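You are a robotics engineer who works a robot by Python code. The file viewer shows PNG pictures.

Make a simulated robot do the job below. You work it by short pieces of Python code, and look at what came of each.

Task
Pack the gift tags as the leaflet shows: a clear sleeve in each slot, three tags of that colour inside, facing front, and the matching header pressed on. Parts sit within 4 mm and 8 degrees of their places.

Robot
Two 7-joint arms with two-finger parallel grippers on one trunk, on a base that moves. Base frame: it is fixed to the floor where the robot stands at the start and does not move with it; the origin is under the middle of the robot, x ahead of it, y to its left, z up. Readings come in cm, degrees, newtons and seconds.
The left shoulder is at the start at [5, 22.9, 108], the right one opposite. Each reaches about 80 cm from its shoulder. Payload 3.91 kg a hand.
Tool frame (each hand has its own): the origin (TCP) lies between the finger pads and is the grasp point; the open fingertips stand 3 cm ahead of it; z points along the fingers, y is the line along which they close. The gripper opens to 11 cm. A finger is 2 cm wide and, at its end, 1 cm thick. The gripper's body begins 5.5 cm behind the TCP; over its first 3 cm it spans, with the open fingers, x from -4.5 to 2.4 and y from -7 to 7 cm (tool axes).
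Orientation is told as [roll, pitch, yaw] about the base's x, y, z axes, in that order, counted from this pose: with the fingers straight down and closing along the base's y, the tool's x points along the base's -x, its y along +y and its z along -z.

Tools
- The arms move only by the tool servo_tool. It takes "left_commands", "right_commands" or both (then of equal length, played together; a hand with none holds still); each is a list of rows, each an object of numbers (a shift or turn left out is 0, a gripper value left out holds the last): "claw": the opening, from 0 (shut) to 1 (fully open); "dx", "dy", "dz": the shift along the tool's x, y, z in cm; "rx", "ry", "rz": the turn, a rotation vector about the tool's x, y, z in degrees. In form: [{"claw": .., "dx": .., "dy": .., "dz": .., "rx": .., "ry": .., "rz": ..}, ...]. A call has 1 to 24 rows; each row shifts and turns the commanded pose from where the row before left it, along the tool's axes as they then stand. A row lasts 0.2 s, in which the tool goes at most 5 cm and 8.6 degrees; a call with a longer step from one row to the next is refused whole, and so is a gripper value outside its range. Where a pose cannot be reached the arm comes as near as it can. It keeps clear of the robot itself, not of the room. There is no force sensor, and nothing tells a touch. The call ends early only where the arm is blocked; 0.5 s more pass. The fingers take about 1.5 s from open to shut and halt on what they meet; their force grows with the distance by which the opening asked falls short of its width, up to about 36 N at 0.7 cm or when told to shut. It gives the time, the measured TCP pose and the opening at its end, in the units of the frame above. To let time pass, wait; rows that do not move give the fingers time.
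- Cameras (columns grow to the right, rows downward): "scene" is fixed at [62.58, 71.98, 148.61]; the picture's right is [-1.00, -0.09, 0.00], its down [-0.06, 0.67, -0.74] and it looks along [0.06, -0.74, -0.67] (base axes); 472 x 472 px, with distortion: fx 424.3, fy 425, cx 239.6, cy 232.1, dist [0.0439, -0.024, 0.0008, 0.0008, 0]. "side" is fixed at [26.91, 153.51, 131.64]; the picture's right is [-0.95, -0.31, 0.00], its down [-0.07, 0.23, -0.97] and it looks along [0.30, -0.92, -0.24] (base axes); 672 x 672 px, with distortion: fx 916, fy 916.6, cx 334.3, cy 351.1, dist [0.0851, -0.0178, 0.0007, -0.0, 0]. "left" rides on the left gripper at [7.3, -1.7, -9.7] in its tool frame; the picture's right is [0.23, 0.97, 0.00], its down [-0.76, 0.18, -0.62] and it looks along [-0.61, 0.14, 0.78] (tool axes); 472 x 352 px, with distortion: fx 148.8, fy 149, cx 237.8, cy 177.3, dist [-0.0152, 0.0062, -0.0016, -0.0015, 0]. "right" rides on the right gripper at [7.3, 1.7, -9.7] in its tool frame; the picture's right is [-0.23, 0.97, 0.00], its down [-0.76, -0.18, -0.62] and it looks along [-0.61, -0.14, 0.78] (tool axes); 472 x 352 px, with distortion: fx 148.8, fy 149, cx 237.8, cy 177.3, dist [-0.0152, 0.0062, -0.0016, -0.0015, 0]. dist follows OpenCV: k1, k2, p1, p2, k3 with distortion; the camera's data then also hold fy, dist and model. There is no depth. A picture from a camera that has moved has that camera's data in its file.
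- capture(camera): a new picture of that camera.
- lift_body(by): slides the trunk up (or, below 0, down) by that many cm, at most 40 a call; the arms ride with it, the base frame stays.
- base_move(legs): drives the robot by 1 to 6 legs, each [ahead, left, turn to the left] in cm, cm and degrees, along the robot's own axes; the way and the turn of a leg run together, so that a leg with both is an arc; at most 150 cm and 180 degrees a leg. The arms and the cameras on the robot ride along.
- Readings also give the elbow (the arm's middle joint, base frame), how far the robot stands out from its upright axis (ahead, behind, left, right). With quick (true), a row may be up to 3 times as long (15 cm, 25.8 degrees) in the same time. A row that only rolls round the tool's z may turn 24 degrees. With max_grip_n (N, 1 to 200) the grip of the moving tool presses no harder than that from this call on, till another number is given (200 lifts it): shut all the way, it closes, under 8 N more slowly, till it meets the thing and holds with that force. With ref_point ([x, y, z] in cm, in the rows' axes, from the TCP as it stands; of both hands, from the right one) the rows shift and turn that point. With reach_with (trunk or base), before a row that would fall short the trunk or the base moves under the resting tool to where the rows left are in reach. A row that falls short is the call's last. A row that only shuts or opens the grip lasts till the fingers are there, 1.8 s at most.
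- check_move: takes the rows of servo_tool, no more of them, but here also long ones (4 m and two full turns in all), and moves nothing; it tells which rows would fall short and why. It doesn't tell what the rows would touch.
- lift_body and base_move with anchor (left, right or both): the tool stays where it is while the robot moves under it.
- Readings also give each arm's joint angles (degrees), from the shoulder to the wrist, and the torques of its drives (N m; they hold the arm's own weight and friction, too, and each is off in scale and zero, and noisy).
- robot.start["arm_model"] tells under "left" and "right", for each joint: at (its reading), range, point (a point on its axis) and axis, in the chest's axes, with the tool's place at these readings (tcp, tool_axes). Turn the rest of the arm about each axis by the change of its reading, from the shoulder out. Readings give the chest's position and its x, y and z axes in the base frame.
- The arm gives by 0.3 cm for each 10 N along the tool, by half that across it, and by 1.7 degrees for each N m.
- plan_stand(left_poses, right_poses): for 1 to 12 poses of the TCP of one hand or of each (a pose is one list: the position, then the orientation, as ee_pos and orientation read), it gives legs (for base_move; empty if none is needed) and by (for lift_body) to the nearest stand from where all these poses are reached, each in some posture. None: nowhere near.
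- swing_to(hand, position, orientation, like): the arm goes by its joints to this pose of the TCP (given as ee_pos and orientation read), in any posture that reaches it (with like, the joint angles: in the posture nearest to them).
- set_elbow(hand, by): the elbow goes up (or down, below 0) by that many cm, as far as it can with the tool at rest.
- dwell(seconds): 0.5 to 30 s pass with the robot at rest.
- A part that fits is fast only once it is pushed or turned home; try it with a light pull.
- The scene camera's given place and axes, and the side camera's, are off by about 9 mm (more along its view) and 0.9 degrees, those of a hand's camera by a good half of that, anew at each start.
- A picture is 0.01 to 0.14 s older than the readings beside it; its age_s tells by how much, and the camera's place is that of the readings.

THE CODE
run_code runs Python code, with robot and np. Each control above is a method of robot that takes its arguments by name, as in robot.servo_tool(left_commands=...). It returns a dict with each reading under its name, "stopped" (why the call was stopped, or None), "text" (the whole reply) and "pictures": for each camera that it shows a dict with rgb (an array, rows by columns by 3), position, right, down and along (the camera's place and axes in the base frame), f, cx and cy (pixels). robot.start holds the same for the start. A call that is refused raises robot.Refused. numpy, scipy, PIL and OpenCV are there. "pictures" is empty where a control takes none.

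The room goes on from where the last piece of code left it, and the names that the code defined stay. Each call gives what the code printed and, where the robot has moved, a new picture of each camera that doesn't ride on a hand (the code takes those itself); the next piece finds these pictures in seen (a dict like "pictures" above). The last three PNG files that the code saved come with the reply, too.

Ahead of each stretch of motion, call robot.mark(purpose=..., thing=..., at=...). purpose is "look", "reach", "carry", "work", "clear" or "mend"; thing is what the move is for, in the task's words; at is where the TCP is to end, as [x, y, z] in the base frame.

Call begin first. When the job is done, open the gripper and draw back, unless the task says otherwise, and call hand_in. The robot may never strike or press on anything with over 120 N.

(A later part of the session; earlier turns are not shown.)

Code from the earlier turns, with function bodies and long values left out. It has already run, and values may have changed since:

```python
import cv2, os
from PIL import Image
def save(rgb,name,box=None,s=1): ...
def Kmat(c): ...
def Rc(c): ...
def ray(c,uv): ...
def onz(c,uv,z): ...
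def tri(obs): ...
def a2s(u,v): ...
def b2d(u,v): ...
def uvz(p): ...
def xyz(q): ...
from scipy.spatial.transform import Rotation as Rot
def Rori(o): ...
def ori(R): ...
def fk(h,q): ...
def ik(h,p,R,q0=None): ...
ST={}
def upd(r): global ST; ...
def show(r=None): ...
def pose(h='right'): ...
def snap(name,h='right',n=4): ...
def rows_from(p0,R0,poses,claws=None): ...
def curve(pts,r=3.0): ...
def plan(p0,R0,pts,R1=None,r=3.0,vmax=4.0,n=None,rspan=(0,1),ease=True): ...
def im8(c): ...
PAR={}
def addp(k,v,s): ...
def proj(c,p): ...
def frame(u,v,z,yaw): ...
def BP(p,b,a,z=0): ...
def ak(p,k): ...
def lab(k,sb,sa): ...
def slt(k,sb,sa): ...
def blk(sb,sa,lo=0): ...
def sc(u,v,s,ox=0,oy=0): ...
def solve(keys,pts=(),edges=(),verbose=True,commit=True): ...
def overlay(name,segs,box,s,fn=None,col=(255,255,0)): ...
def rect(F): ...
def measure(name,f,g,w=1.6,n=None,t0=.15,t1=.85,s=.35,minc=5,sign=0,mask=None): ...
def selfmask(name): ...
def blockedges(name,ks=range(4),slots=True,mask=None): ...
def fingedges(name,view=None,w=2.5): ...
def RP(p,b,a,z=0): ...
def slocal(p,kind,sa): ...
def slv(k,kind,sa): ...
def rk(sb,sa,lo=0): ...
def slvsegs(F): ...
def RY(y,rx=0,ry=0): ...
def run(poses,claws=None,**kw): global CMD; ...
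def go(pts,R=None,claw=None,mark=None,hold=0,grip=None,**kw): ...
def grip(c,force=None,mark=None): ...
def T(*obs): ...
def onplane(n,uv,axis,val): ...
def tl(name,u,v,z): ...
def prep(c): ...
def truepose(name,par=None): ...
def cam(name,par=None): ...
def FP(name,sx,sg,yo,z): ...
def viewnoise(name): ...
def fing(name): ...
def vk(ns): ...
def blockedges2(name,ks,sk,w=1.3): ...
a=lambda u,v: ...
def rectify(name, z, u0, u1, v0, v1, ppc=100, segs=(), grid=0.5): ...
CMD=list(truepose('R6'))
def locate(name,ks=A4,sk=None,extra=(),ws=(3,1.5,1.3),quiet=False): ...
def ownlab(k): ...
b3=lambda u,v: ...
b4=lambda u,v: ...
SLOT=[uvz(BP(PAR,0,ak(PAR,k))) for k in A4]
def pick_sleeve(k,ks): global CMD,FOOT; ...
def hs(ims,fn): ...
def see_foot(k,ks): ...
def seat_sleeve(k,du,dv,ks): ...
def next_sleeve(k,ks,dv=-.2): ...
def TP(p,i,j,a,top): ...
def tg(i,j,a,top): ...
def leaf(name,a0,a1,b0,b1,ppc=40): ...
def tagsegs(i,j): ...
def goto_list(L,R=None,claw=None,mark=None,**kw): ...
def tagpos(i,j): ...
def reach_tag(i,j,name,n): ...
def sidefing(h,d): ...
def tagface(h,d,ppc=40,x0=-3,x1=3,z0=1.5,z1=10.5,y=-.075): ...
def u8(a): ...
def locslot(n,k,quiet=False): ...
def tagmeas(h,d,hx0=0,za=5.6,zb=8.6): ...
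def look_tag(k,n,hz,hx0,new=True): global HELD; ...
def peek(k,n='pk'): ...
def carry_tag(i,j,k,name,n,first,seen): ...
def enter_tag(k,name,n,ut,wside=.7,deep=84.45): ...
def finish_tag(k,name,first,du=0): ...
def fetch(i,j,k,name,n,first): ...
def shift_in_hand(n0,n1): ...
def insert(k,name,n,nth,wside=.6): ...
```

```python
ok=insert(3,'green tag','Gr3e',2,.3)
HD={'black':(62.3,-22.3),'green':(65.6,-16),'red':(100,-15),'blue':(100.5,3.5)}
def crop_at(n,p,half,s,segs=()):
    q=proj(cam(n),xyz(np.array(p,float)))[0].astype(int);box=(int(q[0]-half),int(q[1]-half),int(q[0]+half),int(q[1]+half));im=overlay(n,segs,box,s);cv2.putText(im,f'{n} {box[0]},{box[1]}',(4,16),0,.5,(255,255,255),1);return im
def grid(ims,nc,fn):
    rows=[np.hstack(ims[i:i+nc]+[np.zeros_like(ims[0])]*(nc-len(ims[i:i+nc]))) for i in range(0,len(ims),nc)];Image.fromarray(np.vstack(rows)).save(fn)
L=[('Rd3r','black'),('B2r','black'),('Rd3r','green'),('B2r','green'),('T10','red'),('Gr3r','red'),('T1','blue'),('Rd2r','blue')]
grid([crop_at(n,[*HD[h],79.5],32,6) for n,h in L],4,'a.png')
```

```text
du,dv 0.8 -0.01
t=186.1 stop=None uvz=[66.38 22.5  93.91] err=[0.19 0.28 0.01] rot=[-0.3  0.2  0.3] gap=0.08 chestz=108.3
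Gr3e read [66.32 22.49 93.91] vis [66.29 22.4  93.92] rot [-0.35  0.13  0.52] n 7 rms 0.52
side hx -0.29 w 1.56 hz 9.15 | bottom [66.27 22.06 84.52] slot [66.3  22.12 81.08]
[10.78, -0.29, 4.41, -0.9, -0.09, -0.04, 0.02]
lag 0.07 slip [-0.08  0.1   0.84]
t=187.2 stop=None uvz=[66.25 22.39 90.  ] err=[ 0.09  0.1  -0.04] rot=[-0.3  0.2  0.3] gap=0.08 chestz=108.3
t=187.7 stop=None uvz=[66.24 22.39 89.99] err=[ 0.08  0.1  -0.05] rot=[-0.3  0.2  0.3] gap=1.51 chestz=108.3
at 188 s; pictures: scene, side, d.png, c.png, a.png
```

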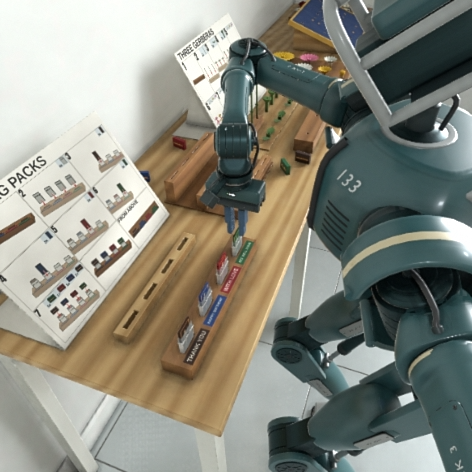

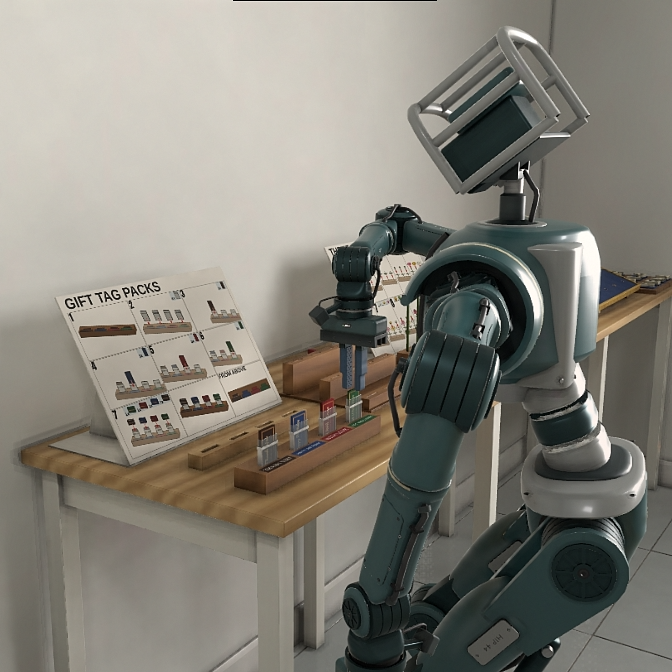

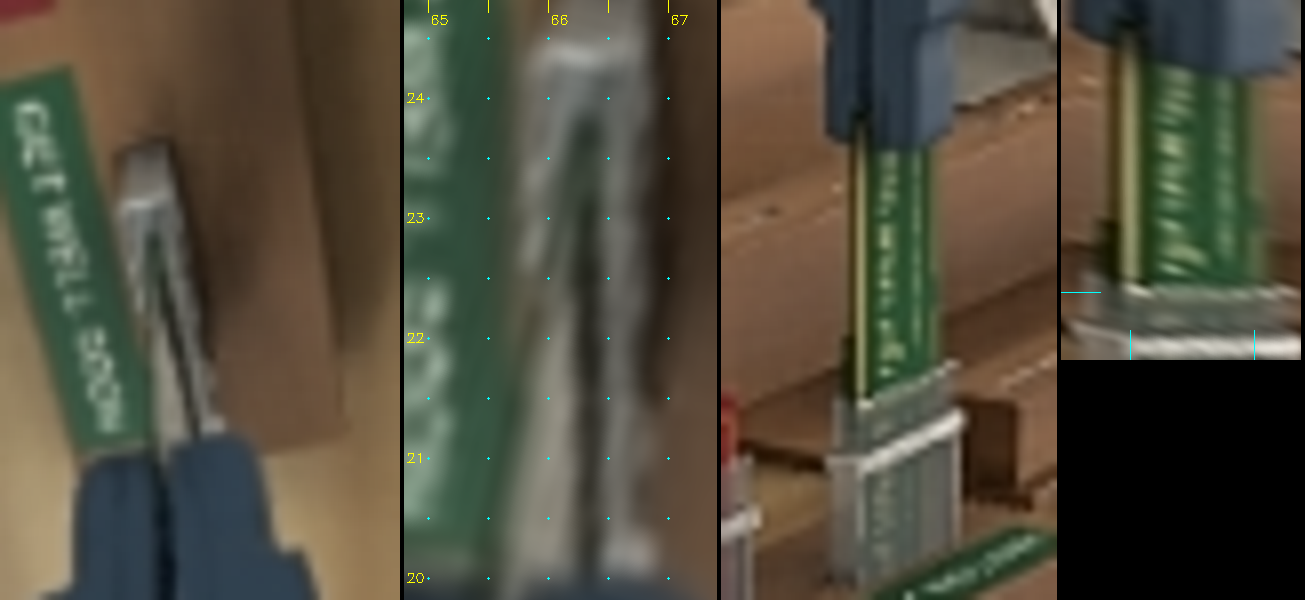

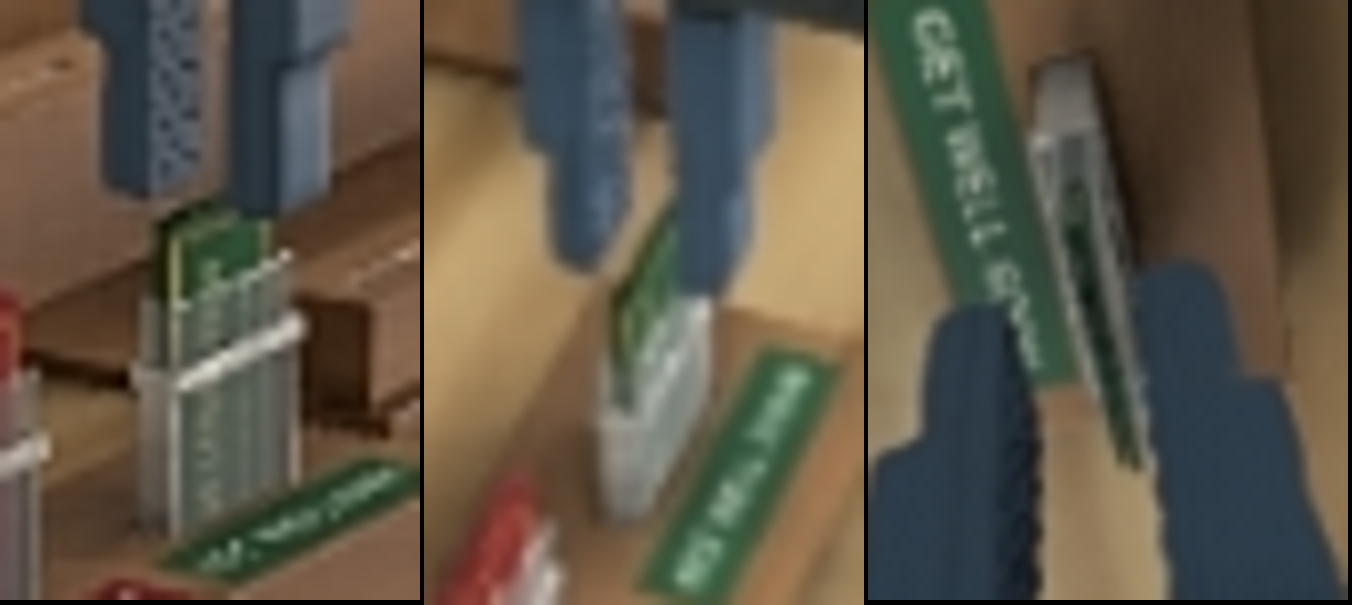

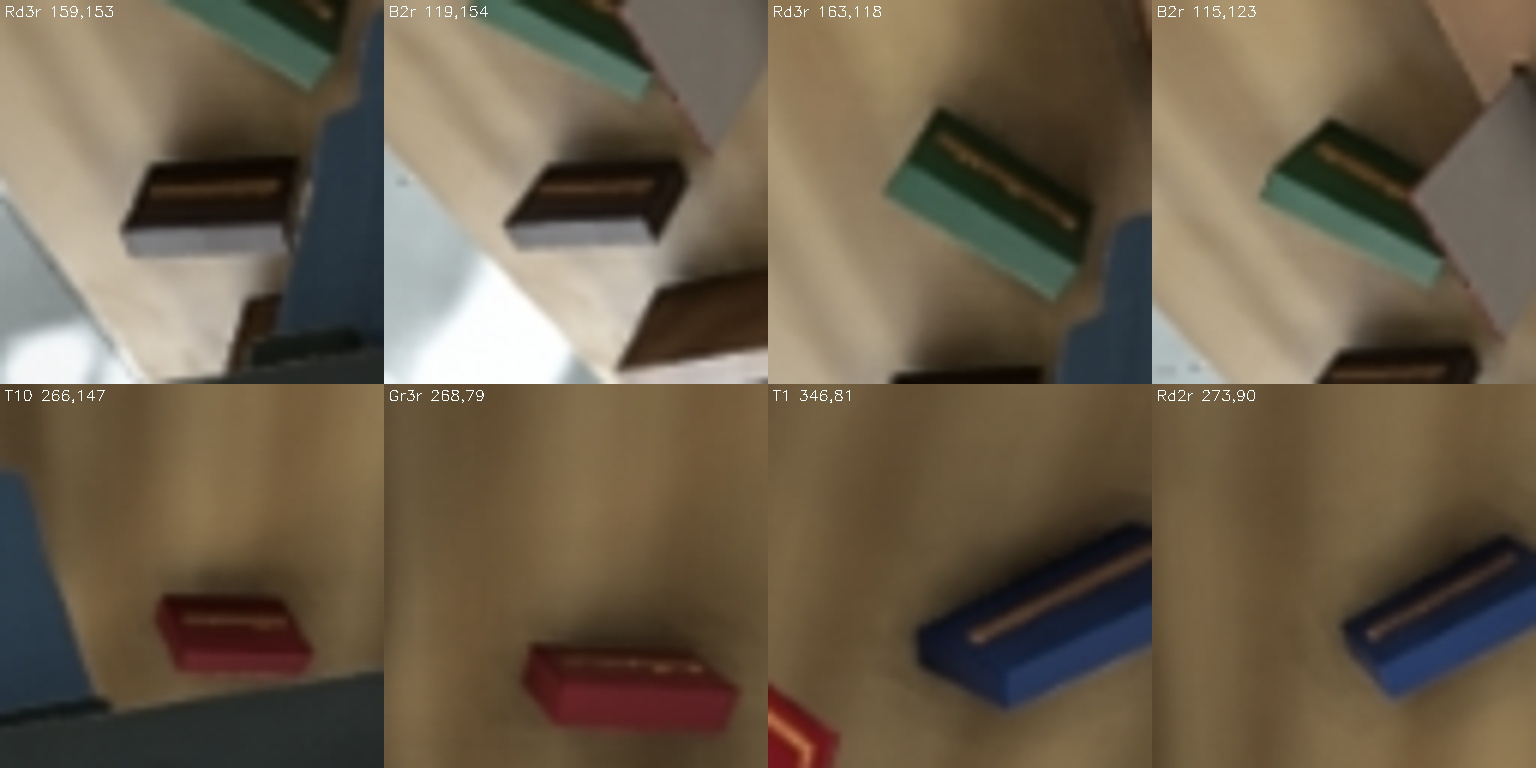

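```python
for k,v,s in (('hL',2.35,.4),('hT',.62,.2),('hH',3.1,.5),('tab',78.05,.15)): addp(k,v,s)
for h,(u,v,a_) in {'black':(62.3,-22.3,80),'green':(65.6,-16,45),'red':(100,-15,70),'blue':(100.5,3.5,100)}.items(): addp(h+'U',u,2);addp(h+'V',v,2);addp(h+'A',a_,20)
def HP(p,h,sn,sl,top):
    a=np.radians(p[h+'A']);n=np.array([np.cos(a),np.sin(a),0]);l=np.array([np.sin(a),-np.cos(a),0])
    return xyz(np.array([p[h+'U'],p[h+'V'],p['tab']+top*p['hH']])+sn*p['hT']*n+sl*p['hL']*l)
def hp(h,sn,sl,top): return lambda p:HP(p,h,sn,sl,top)
def hsegs(h): return rect(lambda a,b:hp(h,a,b,1))+[(hp(h,1,1,0),hp(h,1,-1,0))]+[(hp(h,a,b,0),hp(h,a,b,1)) for a in(-1,1) for b in(-1,1)]
HPT=[]
def addh(n,h,o,cell,L):
    for key,uv in L: HPT.append((n,hp(h,*key),sc(uv[0]-384*cell[0],uv[1]-384*cell[1],6,*o),.5))
addh('Rd3r','black',(159,153),(0,0),[((1,-1,0),(152,164)),((1,1,0),(297,156)),((1,-1,1),(121,229)),((-1,-1,1),(130,257)),((-1,1,1),(287,250)),((1,1,1),(283,222))])
addh('B2r','black',(119,154),(1,0),[((1,-1,0),(551,164)),((1,1,0),(681,159)),((1,-1,1),(504,224)),((-1,-1,1),(517,251)),((-1,1,1),(659,243)),((1,1,1),(647,218))])
addh('Rd3r','green',(163,118),(2,0),[((1,-1,0),(942,107)),((1,1,0),(1094,205)),((1,-1,1),(904,165)),((-1,-1,1),(884,191)),((-1,1,1),(1056,301)),((1,1,1),(1078,269))])
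addh('B2r','green',(115,123),(3,0),[((1,-1,0),(1332,118)),((1,-1,1),(1272,170)),((-1,-1,1),(1259,196)),((-1,1,1),(1434,288)),((1,1,1),(1445,261))])
addh('T10','red',(266,147),(0,1),[((1,-1,0),(164,594)),((1,1,0),(281,596)),((1,1,1),(313,651)),((-1,1,1),(307,673)),((-1,-1,1),(177,672))])
addh('Gr3r','red',(268,79),(1,1),[((1,-1,0),(533,644)),((-1,-1,0),(522,681)),((1,1,1),(740,685)),((-1,1,1),(727,730)),((-1,-1,1),(557,727)),((1,-1,1),(568,680))])
addh('T1','blue',(346,81),(2,1),[((1,-1,0),(917,632)),((-1,-1,0),(918,662)),((1,1,0),(1132,520)),((-1,-1,1),(1006,712)),((1,-1,1),(1009,677))])
addh('Rd2r','blue',(273,90),(3,1),[((1,-1,0),(1341,626)),((1,1,0),(1508,533)),((-1,-1,1),(1394,702)),((1,-1,1),(1378,668))])
r1=lambda u,v:sc(u,v,6,0,10);s0=lambda u,v:sc(u,v,7,135,105)
HPT+=[('R1',hp('green',1,-1,1),r1(218,128),.7),('R1',hp('green',-1,-1,1),r1(170,92),.7),('R1',hp('green',1,1,1),r1(183,258),.7),('R1',hp('green',1,-1,0),r1(325,157),.7),('R1',hp('green',1,1,0),r1(280,263),.7),('S0',hp('black',1,1,0),s0(1122,388),.7),('S0',hp('black',1,-1,0),s0(1220,413),.7),('S0',hp('red',1,1,0),s0(268,288),.7),('S0',hp('red',1,1,1),s0(264,228),.7),('S0',hp('blue',1,-1,0),s0(100,540),.7)]
HK=['hL','hT','hH','tab']+[h+x for h in HD for x in 'UVA']
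out=solve(HK+vk(['Rd3r','B2r','T10','Gr3r','T1','Rd2r']),HPT)
ims=[crop_at(n,[PAR[h+'U'],PAR[h+'V'],79.5],16,12,sg) for n,h,sg in(('R0','green',()),('R0','green',hsegs('green')),('L0','green',()),('L1','blue',()))]
grid(ims,4,'a.png')
print('table back',uvz(onz(cam('S0'),s0(10,385),78.05)),uvz(onz(cam('S0'),s0(368,38),78.05)),uvz(onz(cam('T10'),sc(1215,600,6,140,90),78.05)),uvz(onz(cam('T10'),sc(1318,200,6,140,90),78.05)))
print('gerbera leaflet',T(('S0',s0(625,268)),('D0',sc(805,415,8,275,305)))[0],T(('S0',(174,51)),('D0',(324,248)))[0])
```

```text
hL=2.27±0.02 hT=0.53±0.02 hH=2.98±0.04 tab=77.88±0.08 blackU=62.69±0.06 blackV=-22.76±0.08 blackA=80.66±0.85 greenU=66.26±0.04 greenV=-16.40±0.06 greenA=38.96±0.60 redU=101.30±0.06 redV=-17.96±0.08 redA=75.94±0.80 blueU=103.31±0.08 blueV=1.98±0.07 blueA=111.70±0.96 rms 0.55
table back [110.27  -6.64  78.05] [109.88 -41.22  78.05] [110.6  -21.88  78.05] [110.25  -6.04  78.05]
gerbera leaflet [ 86.67 -20.37  80.92] [104.18 -26.36 104.02]
at 188 s; pictures: a.png
```

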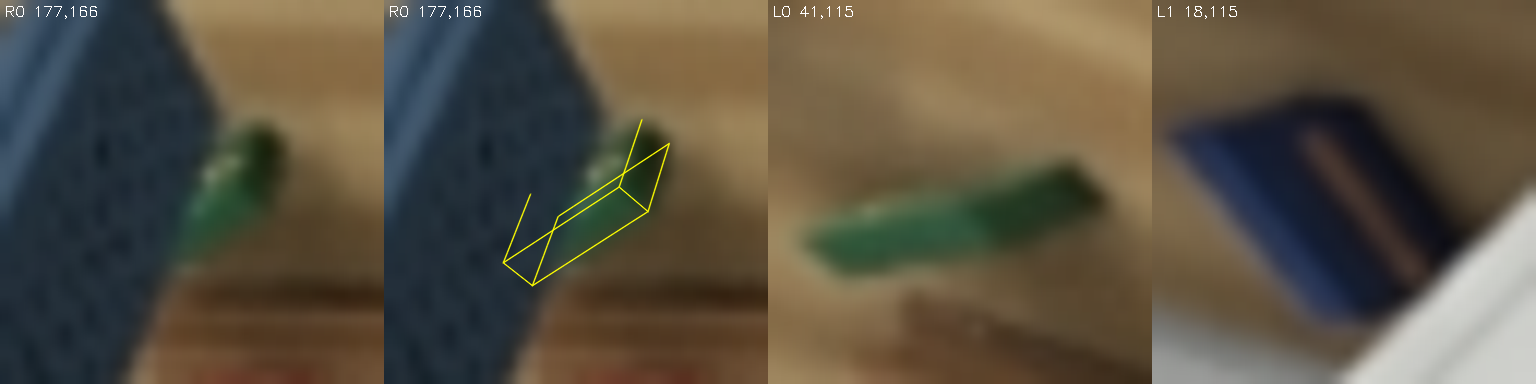

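```python
def intool(n,uv,x):
    c=cam(n);p,R=truepose(n);o=R.T@(c['position']-p);d_=R.T@ray(c,uv);return o+d_*(x-o[0])/d_[0]
print('rail',[intool('R2',sc(*q,3.2),2.4) for q in((1143,613),(1243,727),(447,715))])
print('housing',[intool('R1',sc(q[0],q[1]-880,2.5),2.4) for q in((190,1650),(300,1545),(960,1465))])
print('gerb block',onplane('B2r',sc(657-384,287,6,119,154),2,78),onplane('Rd3r',sc(247,297,6,159,153),2,78),onplane('S0',s0(1238,340),2,78))
print('leaflet corner',onplane('B2r',sc(340/.6+300,270/.6,6,140,90),2,78.2),onplane('R1',r1(457,803),2,78.2),onplane('S0',s0(628,272),2,78.2))
print('leaflet top',T(('S0',(174,51)),('R1',sc(40,1543-880,2.5)),('D0',(324,248))))
ch=np.array(ST['chest position']);CA=np.array(ST['chest axes']).T
def RH(yaw,lean): return RY(yaw)@Rot.from_euler('y',-lean,degrees=True).as_matrix()
print(uvz(-RH(76,15)[:,2]))
q=np.array(ST['right_joint angles'])
def track(q,p0,R0,pts,R1,**kw):
    ps=plan(p0,R0,[xyz(np.array(x,float)) for x in pts],R1,**kw);worst=0
    for p,R in ps: q,e=ik('right',CA.T@(p-ch),CA.T@R,q);worst=max(worst,e)
    print('  ',q.round(0),round(worst,2),'elbow',uvz(ch+CA@fk('right',q)[2]),len(ps));return q
for h,yaw,lean in(('green',39,0),('black',80.7,0),('black',-99.3,0),('red',76,15),('blue',111.7,15),('blue',111.7,25)):
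    print(h,yaw,lean);track(q,CMD[0],CMD[1],[[PAR[h+'U'],PAR[h+'V'],94],[PAR[h+'U'],PAR[h+'V'],82.2]],RH(yaw,lean),vmax=4.5)
```

```text
rail [array([ 2.4 ,  5.41, -5.76]), array([ 2.4 ,  5.37, -7.52]), array([ 2.4 , -5.35, -5.62])]
housing [array([ 2.4 , -5.9 , -9.07]), array([ 2.4 , -5.04, -7.77]), array([ 2.4 ,  5.08, -7.74])]
gerb block [ 61.06 -28.09  78.  ] [ 61.26 -27.97  78.  ] [ 61.05 -27.89  78.  ]
leaflet corner [ 87.95 -23.8   78.2 ] [ 87.85 -24.21  78.2 ] [ 88.42 -24.09  78.2 ]
leaflet top (array([103.44, -24.83, 104.26]), array([-0.9,  1.6, -4.2,  1.1, -0.1, -0.3]))
[-0.25  0.06  0.97]
green 39 0
   [  12.  127.  -60.  128.  -79.   36. -106.] 2.24 elbow [ 49.12 -21.6  125.35] 14
black 80.7 0
   [  36.  128.  -82.  122.  -79.   43. -164.] 3.6 elbow [ 41.87 -23.22 122.88] 16
black -99.3 0
   [ 24. 130. -77. 122. -72.  35.  13.] 3.6 elbow [ 44.75 -21.96 125.31] 16
red 76 15
   [  86.   63. -100.   54.  -89.   64. -159.] 0.0 elbow [ 67.13 -17.66 106.76] 18
blue 111.7 15
   [  87.   50. -101.   65.  -90.   62. -169.] 1.16 elbow [ 71.44 -12.13 106.92] 15
blue 111.7 25
   [  86.   55. -100.   71.  -93.   52. -168.] 0.0 elbow [ 69.88 -14.4  106.48] 15
at 188 s; pictures: none, as the robot has not moved
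```

```python
def reach_head(h,R,pts,r,claw=.26,z=82.15,**kw):
    t=[PAR[h+'U'],PAR[h+'V'],z];go(pts+[t],R,claw=claw,mark=('reach',h.replace('black','brown')+' header'),r=r,vmax=4.4,hold=1,**kw)
    n='HR'+h;snap(n,n=6);viewnoise(n);print(ST['right_joint angles'],uvz(ST['right_elbow']))
    hs([overlay(n,[],(200,100,290,200),6),overlay(n,hsegs(h),(200,100,290,200),6)],'a.png')
c=uvz(CMD[0])
pts=[[c[0]+.5,c[1]-1,92],[72.5,3,91],[PAR['greenU'],PAR['greenV'],88]]
track(np.array(ST['right_joint angles']),CMD[0],CMD[1],pts+[[PAR['greenU'],PAR['greenV'],82.15]],RH(39,0),r=[1.5,9,2.5])
reach_head('green',RH(39,0),pts,[1.5,9,2.5],rspan=(.1,.8))
```

```text
[  95.  121. -108.  128. -101.   81. -106.] 0.0 elbow [ 38.35 -26.26 106.42] 15
t=191.0 stop=None uvz=[ 66.37 -16.39  82.33] err=[0.12 0.   0.18] rot=[-0.06  0.08  0.3 ] gap=2.86 chestz=108.37
[96.6, 121.1, -109.1, 127.9, -101.0, 81.6, -105.9] [ 38.36 -26.14 106.11]
at 191 s; pictures: scene, side, a.png
```

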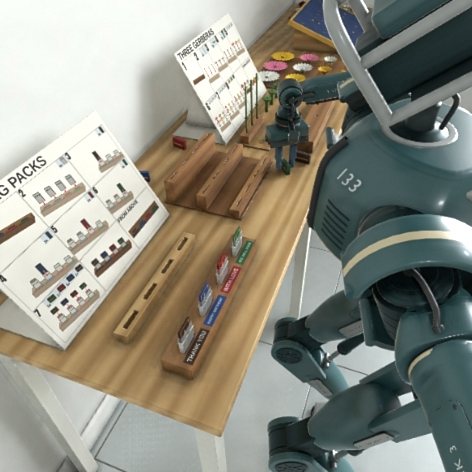

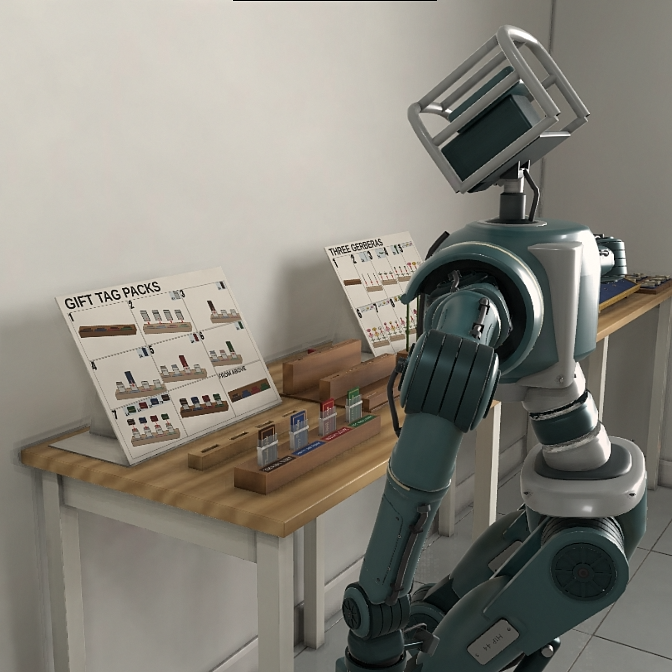

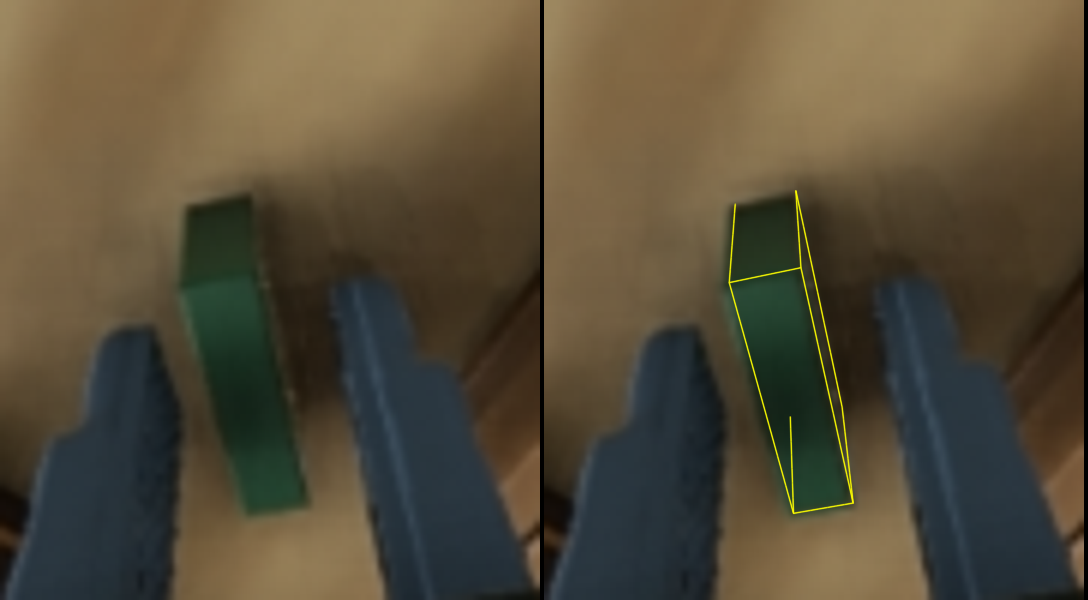

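```python
for k,v,s in (('gx',0,.3),('gy',0,.03),('gz',4.3,.3),('groll',0,1.0),('gtilt',0,.3)): addp(k,v,s)
def GP(p,name,sx,sy,top):
    o,R=truepose(name,p);M=Rot.from_euler('yx',[LEAN+p['groll'],p['gtilt']],degrees=True).as_matrix()
    return o+R@(M@np.array([p['gx']+sx*p['hL'],p['gy']+sy*p['hT'],p['gz']-top*p['hH']]))
def gp(name,sx,sy,top): return lambda p:GP(p,name,sx,sy,top)
def gsegs(n): return rect(lambda a,b:gp(n,a,b,1))+rect(lambda a,b:gp(n,a,b,0))+[(gp(n,a,b,0),gp(n,a,b,1)) for a in(-1,1) for b in(-1,1)]
def grab_head(h,lean):
    global LEAN
    LEAN=lean;nm=h.replace('black','brown')+' header'
    grip(0,26,mark=('reach',nm));n='HG'+h;snap(n,n=6);viewnoise(n);p,R=truepose(n)
    M=Rot.from_euler('y',lean,degrees=True).as_matrix();l=M.T@R.T@(xyz([PAR[h+'U'],PAR[h+'V'],PAR['tab']+.05])-p);print('in hand',l)
    addp('gx',l[0],.12);addp('gz',l[2],.1);addp('gy',0,.03);addp('groll',0,.7);addp('gtilt',0,.3);return l
def look_head(k,n,fit=True):
    snap(n,n=8);snap('D'+n,'side',8);snap('S'+n,'scene',8)
    locate(n,tuple(range(max(0,k-1),k+1)),(),extra=[])
    if fit:
        for w in(2.2,1.3):
            E=[measure(n,gp(n,1,-1,0),gp(n,1,1,0),w=w,s=.3),measure(n,gp(n,1,-1,1),gp(n,1,1,1),w=w,s=.4,minc=3),measure(n,gp(n,-1,-1,1),gp(n,-1,1,1),w=w,s=.4,t0=.3,t1=.7),measure(n,gp(n,1,-1,0),gp(n,1,-1,1),w=w,s=.4)]
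            E+=[measure('D'+n,gp(n,1,1,0),gp(n,1,1,1),w=min(w,1.5),t0=.05,t1=.35,s=.45),measure('D'+n,gp(n,-1,-1,0),gp(n,-1,-1,1),w=min(w,1.5),t0=.05,t1=.4,s=.45),measure('D'+n,gp(n,1,-1,0),gp(n,-1,-1,0),w=min(w,1.5),s=.4)]
            E=[e for e in E if e];out=solve(['gx','gy','gz','groll','gtilt'],(),E,verbose=w<2)
        print([round(float(o.mean()*e[5]),2) for o,e in zip(out,E)])
    b=uvz(GP(PAR,n,0,0,0));print('bottom',b,'slot',SLOT[k],ST['right_joint torques'])
    q=proj(cam('D'+n),xyz(SLOT[k]))[0].astype(int);s=proj(cam('S'+n),xyz(SLOT[k]))[0].astype(int);qh=proj(cam(n),GP(PAR,n,1,0,0))[0].astype(int)
    hs([overlay(n,gsegs(n),(qh[0]-22,qh[1]-28,qh[0]+28,qh[1]+58),7),rectify(n,84.25,65,67.6,SLOT[k][1]-.6,SLOT[k][1]+3.4,150,rect(lambda a,b_:slt(k,a,b_))),overlay('D'+n,[],(q[0]-20,q[1]-62,q[0]+22,q[1]+5),9),overlay('S'+n,[],(s[0]-20,s[1]-45,s[0]+15,s[1]+15),10)],'a.png')
    return b
l=grab_head('green',0);c=uvz(CMD[0]);s=SLOT[3]
go([[c[0],c[1],89],[72.5,3,94],[s[0]-.1,s[1]-l[0]-.12,94],[s[0]-.1,s[1]-l[0]-.12,87.3+l[2]]],RY(-.15,.3,-.15),mark=('carry','green header'),r=[3,9,1.8],vmax=4.2,hold=1,rspan=(.15,.85))
b=look_head(3,'Hg1')
```

```text
t=191.9 stop=None uvz=[ 66.38 -16.4   82.36] err=[ 0.12 -0.01  0.21] rot=[-0.13  0.16  0.1 ] gap=1.1 chestz=108.37
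in hand [ 0.03 -0.02  4.43]
t=195.5 stop=None uvz=[66.17 22.09 91.59] err=[-0.03  0.12 -0.14] rot=[-0.3   0.05  0.25] gap=1.09 chestz=108.48
Hg1 read [66.21 22.12 91.58] vis [66.22 22.15 91.56] rot [-0.04 -0.13  0.11] n 7 rms 0.55
gx=0.08±0.03 gy=-0.02±0.02 gz=4.30±0.04 groll=-0.42±0.40 gtilt=0.11±0.27 rms 0.63
[0.14, -0.08, -0.08, 0.27, -0.41, 0.42, -0.3]
bottom [66.2  22.19 87.26] slot [66.3  22.12 81.08] [10.3, -0.53, 4.34, -0.28, -0.08, -0.12, 0.07]
at 196 s; pictures: scene, side, a.png
```

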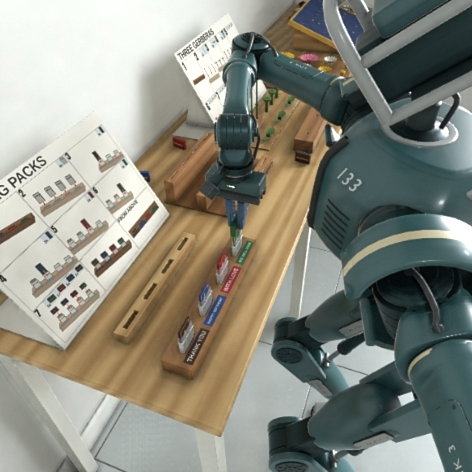

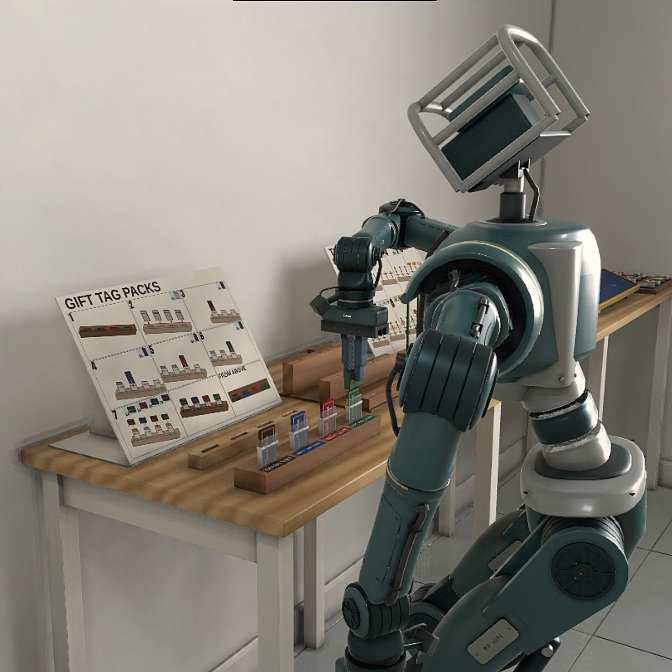

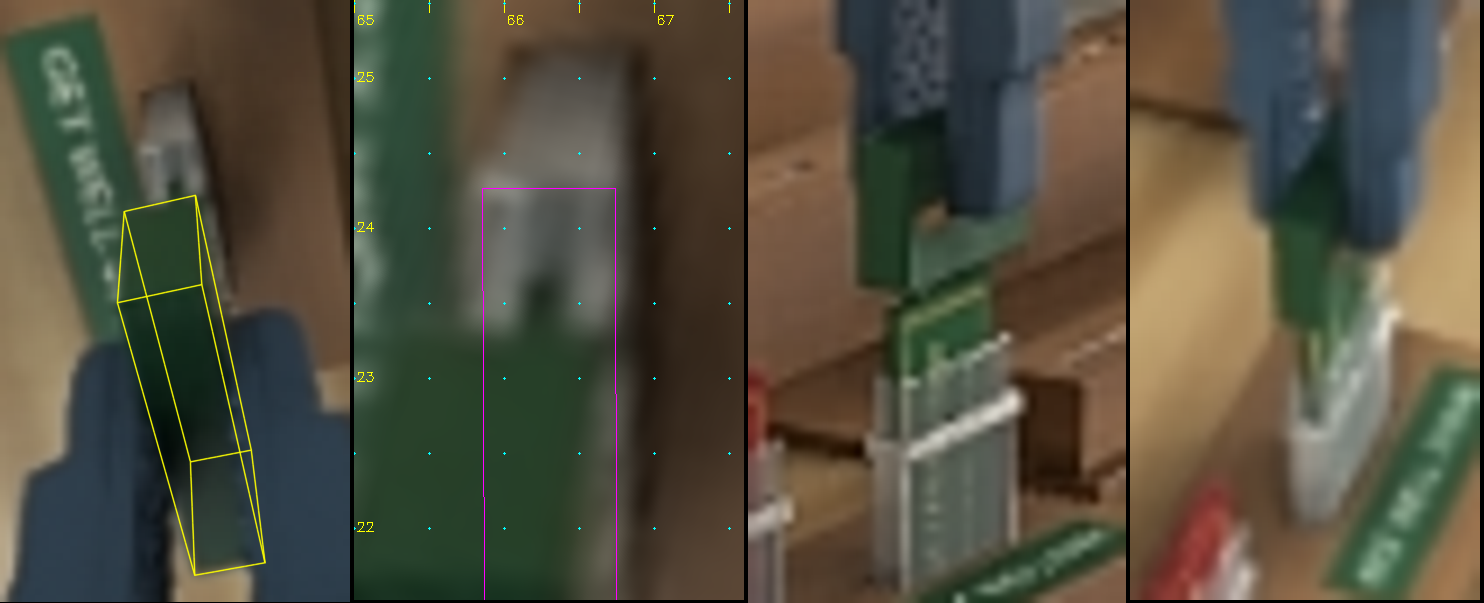

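```python
c=uvz(CMD[0]);dz=85.65-b[2]
goto_list([c+[.09,-.05,-.2],c+[.09,-.05,-.8],c+[.09,-.05,dz]],mark=('carry','green header'))
b=look_head(3,'Hg2')
```

```text
t=196.4 stop=None uvz=[66.44 22.09 90.04] err=[ 0.15  0.17 -0.08] rot=[-0.3   0.05  0.35] gap=1.09 chestz=108.48
Hg2 read [66.41 22.12 90.03] vis [66.4  22.11 90.02] rot [-0.04 -0.09  0.14] n 7 rms 0.37
gx=-0.00±0.03 gy=-0.01±0.03 gz=4.48±0.04 groll=-0.40±0.40 gtilt=0.03±0.28 rms 0.57
[-0.07, -0.09, 0.45, -0.36, 0.27, 0.37]
bottom [66.39 22.07 85.54] slot [66.3  22.12 81.08] [10.69, -0.12, 4.82, 0.04, -0.05, -0.11, 0.04]
at 196 s; pictures: scene, side, a.png
```

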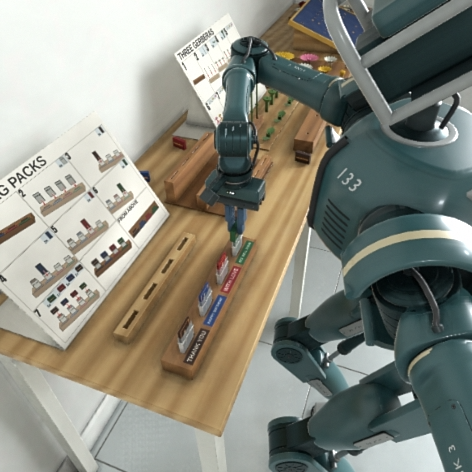

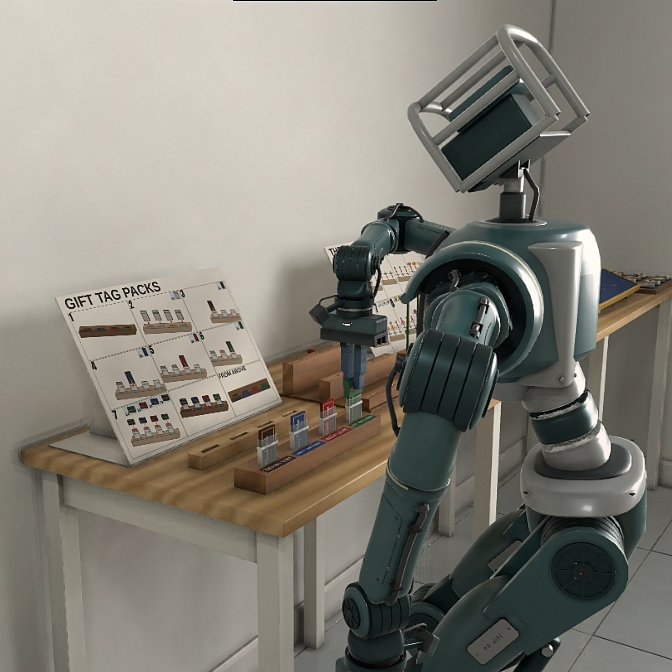

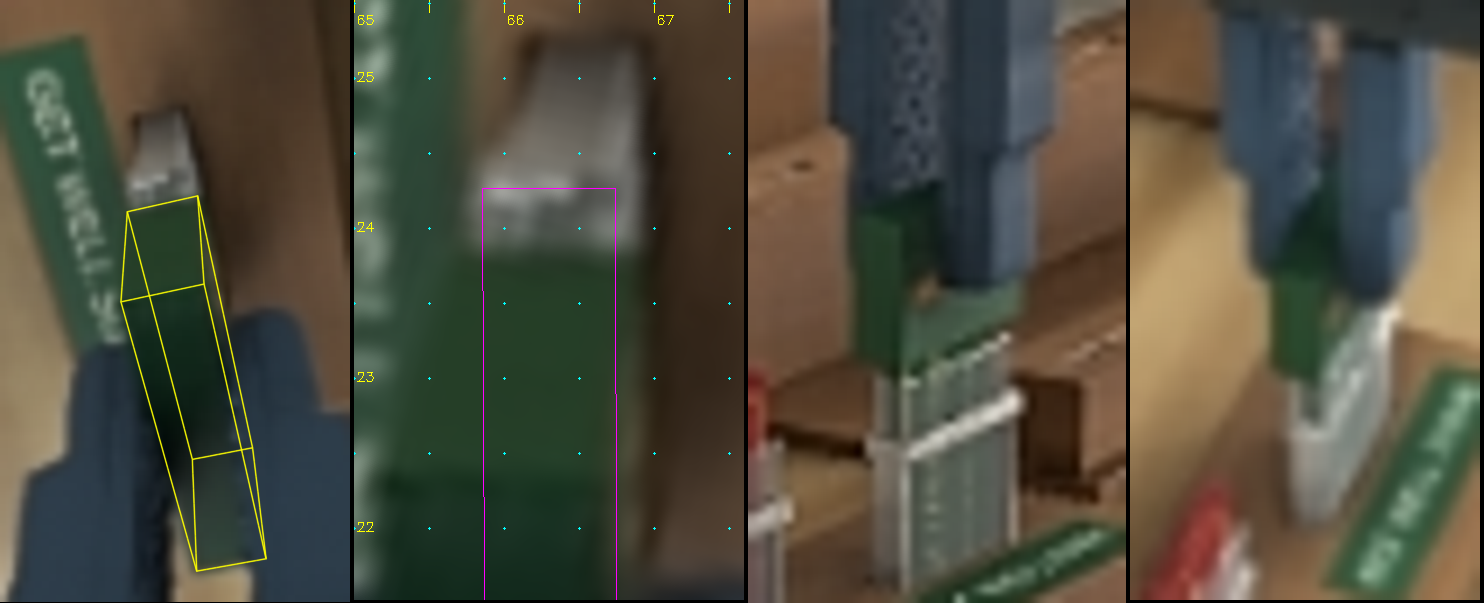

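```python
c=uvz(CMD[0])
goto_list([c+[-.05,-.01,-.15],c+[-.05,-.01,-.5],c+[-.05,-.01,-.95],c+[-.05,-.01,-1.35]],mark=('work','green header'))
b=look_head(3,'Hg3')
```

```text
t=197.5 stop=None uvz=[66.45 22.1  88.75] err=[ 0.21  0.19 -0.02] rot=[-0.4   0.05  0.35] gap=1.09 chestz=108.48
Hg3 read [66.42 22.09 88.76] vis [66.37 22.03 88.75] rot [-0.16 -0.13  0.2 ] n 7 rms 0.47
gx=0.01±0.03 gy=-0.03±0.02 gz=4.45±0.04 groll=-0.34±0.40 gtilt=0.09±0.28 rms 0.6
[-0.02, -0.06, 0.39, 0.56, -0.22, -0.1, 0.41]
bottom [66.34 22.01 84.3 ] slot [66.3  22.12 81.08] [10.6, -0.34, 4.61, -0.13, -0.07, -0.08, 0.06]
at 198 s; pictures: scene, side, a.png
```

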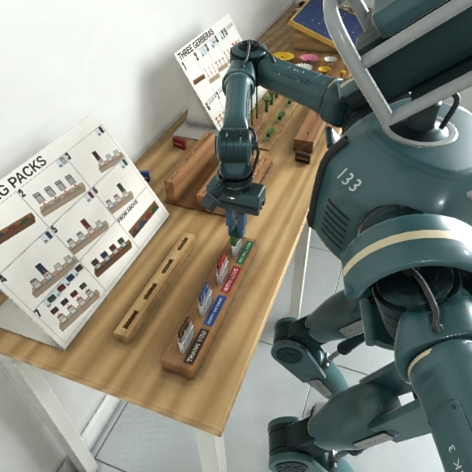

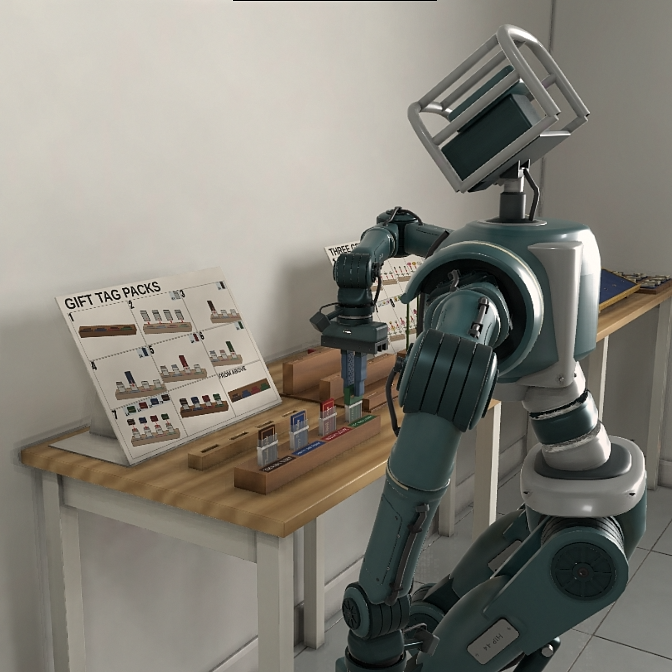

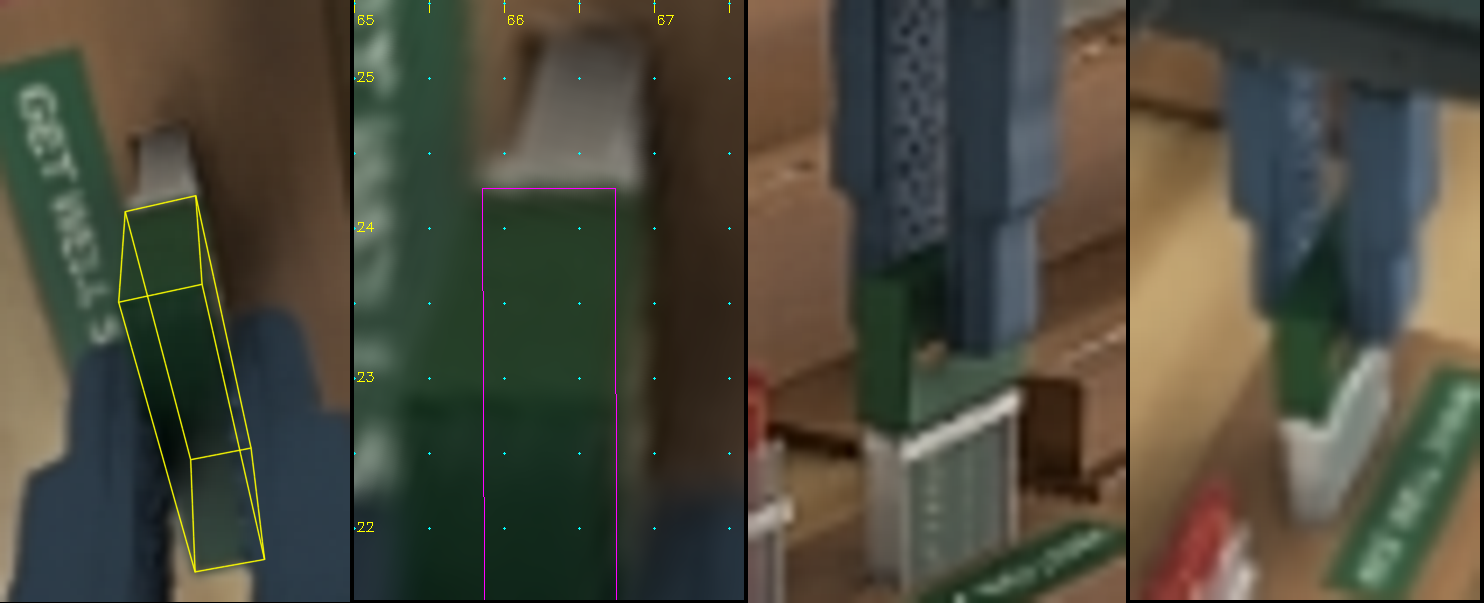

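```python
def sidecrop(k,n,s=9):
    q=proj(cam(n),xyz(SLOT[k]))[0].astype(int);return overlay(n,[],(q[0]-18,q[1]-50,q[0]+20,q[1]+8),s)
c0=uvz(CMD[0])
goto_list([c0+[0,0,-.4],c0+[0,0,-.75],c0+[0,0,-.75]],mark=('work','green header'))
snap('Hg4',n=6);snap('DHg4','side',6);locate('Hg4',(2,3),());print(ST['right_joint torques'])
goto_list([c0+[0,0,-.1],c0+[0,0,.4],c0+[0,0,.4]],mark=('work','green header'))
snap('Hg5',n=6);snap('DHg5','side',6);locate('Hg5',(2,3),());print(ST['right_joint torques'])
hs([sidecrop(3,n) for n in('DHg3','DHg4','DHg5')]+[overlay(n,[],(222,125,258,183),9) for n in('Hg4','Hg5')],'a.png')
```

```text
t=198.2 stop=None uvz=[66.35 22.01 88.46] err=[0.11 0.1  0.44] rot=[-0.3  -0.05  0.35] gap=1.09 chestz=108.47
Hg4 read [66.35 22.09 88.48] vis [66.34 22.06 88.47] rot [-0.03 -0.13  0.2 ] n 7 rms 0.37
[8.37, -0.24, 2.4, -0.37, -0.29, -0.17, 0.0]
t=198.9 stop=None uvz=[66.42 22.17 89.17] err=[ 0.17  0.26 -0.  ] rot=[-0.2  -0.05  0.35] gap=1.09 chestz=108.47
Hg5 read [66.4  22.13 89.2 ] vis [66.37 22.08 89.16] rot [ 0.06 -0.18  0.21] n 7 rms 0.32
[10.68, 0.23, 4.66, -0.16, 0.06, 0.1, -0.02]
at 199 s; pictures: scene, side, a.png
```

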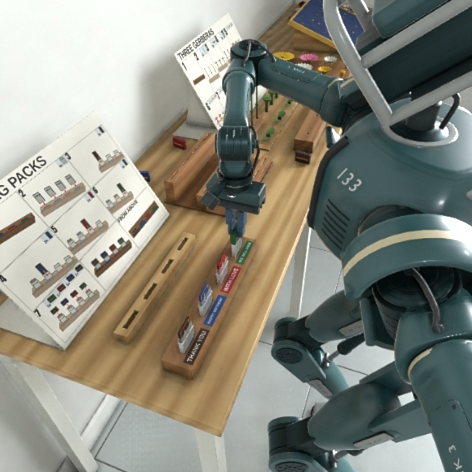

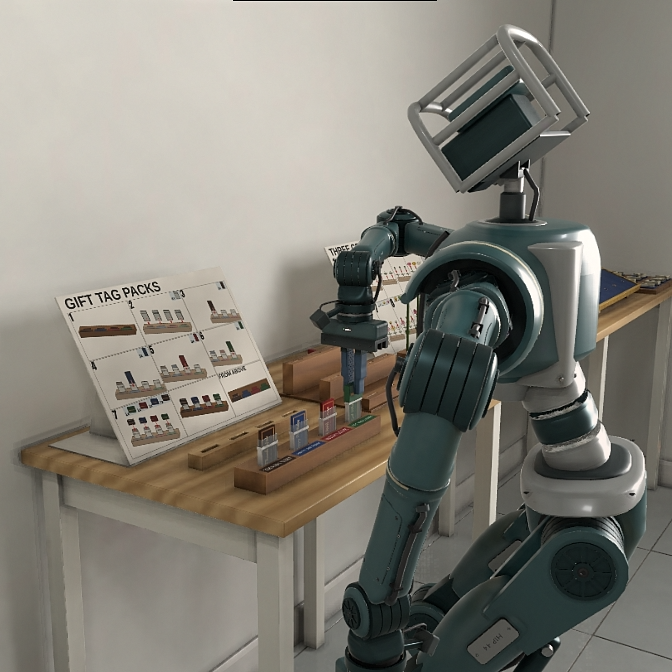

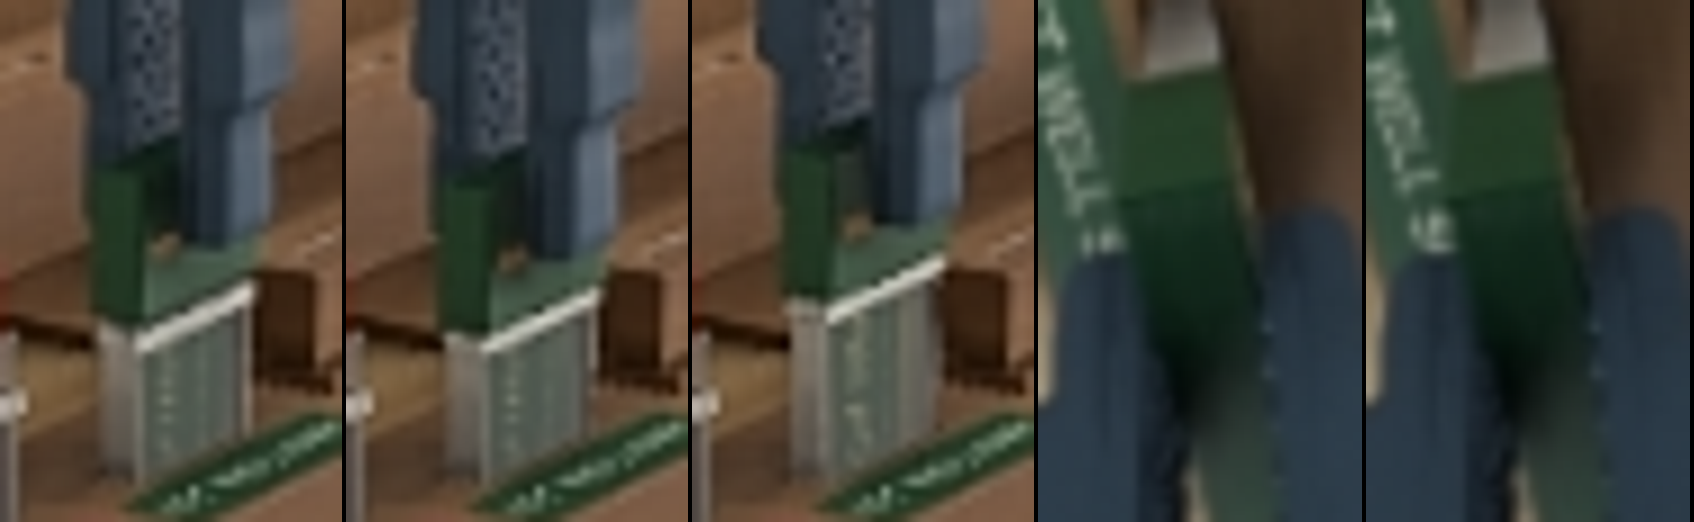

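```python
goto_list([c0+[0,0,-.1],c0+[0,0,-.38]],mark=('carry','green header'))
grip(.24,mark=('clear','green header'))
c=uvz(CMD[0]);h='black'
pts=[[c[0],c[1],92.5],[73.5,3,92],[PAR[h+'U'],PAR[h+'V'],88.5]]
q=track(np.array(ST['right_joint angles']),CMD[0],CMD[1],pts+[[PAR[h+'U'],PAR[h+'V'],82.1]],RH(-99.3,0),r=[1.5,9,2.5],rspan=(.15,.85))
reach_head(h,RH(-99.3,0),pts,[1.5,9,2.5],z=82.1,rspan=(.15,.85))
```

```text
t=199.5 stop=None uvz=[66.47 21.91 88.55] err=[0.22 0.   0.16] rot=[-0.3  -0.05  0.35] gap=1.09 chestz=108.49
t=200.1 stop=None uvz=[66.38 22.07 88.4 ] err=[0.14 0.16 0.01] rot=[-0.3  -0.05  0.35] gap=2.69 chestz=108.48
   [ 100.  132. -108.  122. -101.   85.   16.] 0.0 elbow [ 32.84 -24.29 104.27] 18
t=203.9 stop=None uvz=[ 62.74 -22.53  82.35] err=[0.04 0.23 0.25] rot=[-0.15  0.33  0.2 ] gap=2.85 chestz=108.24
[101.8, 132.3, -108.3, 122.6, -101.9, 86.7, 16.2] [ 32.89 -24.24 103.86]
at 204 s; pictures: scene, side, a.png
```

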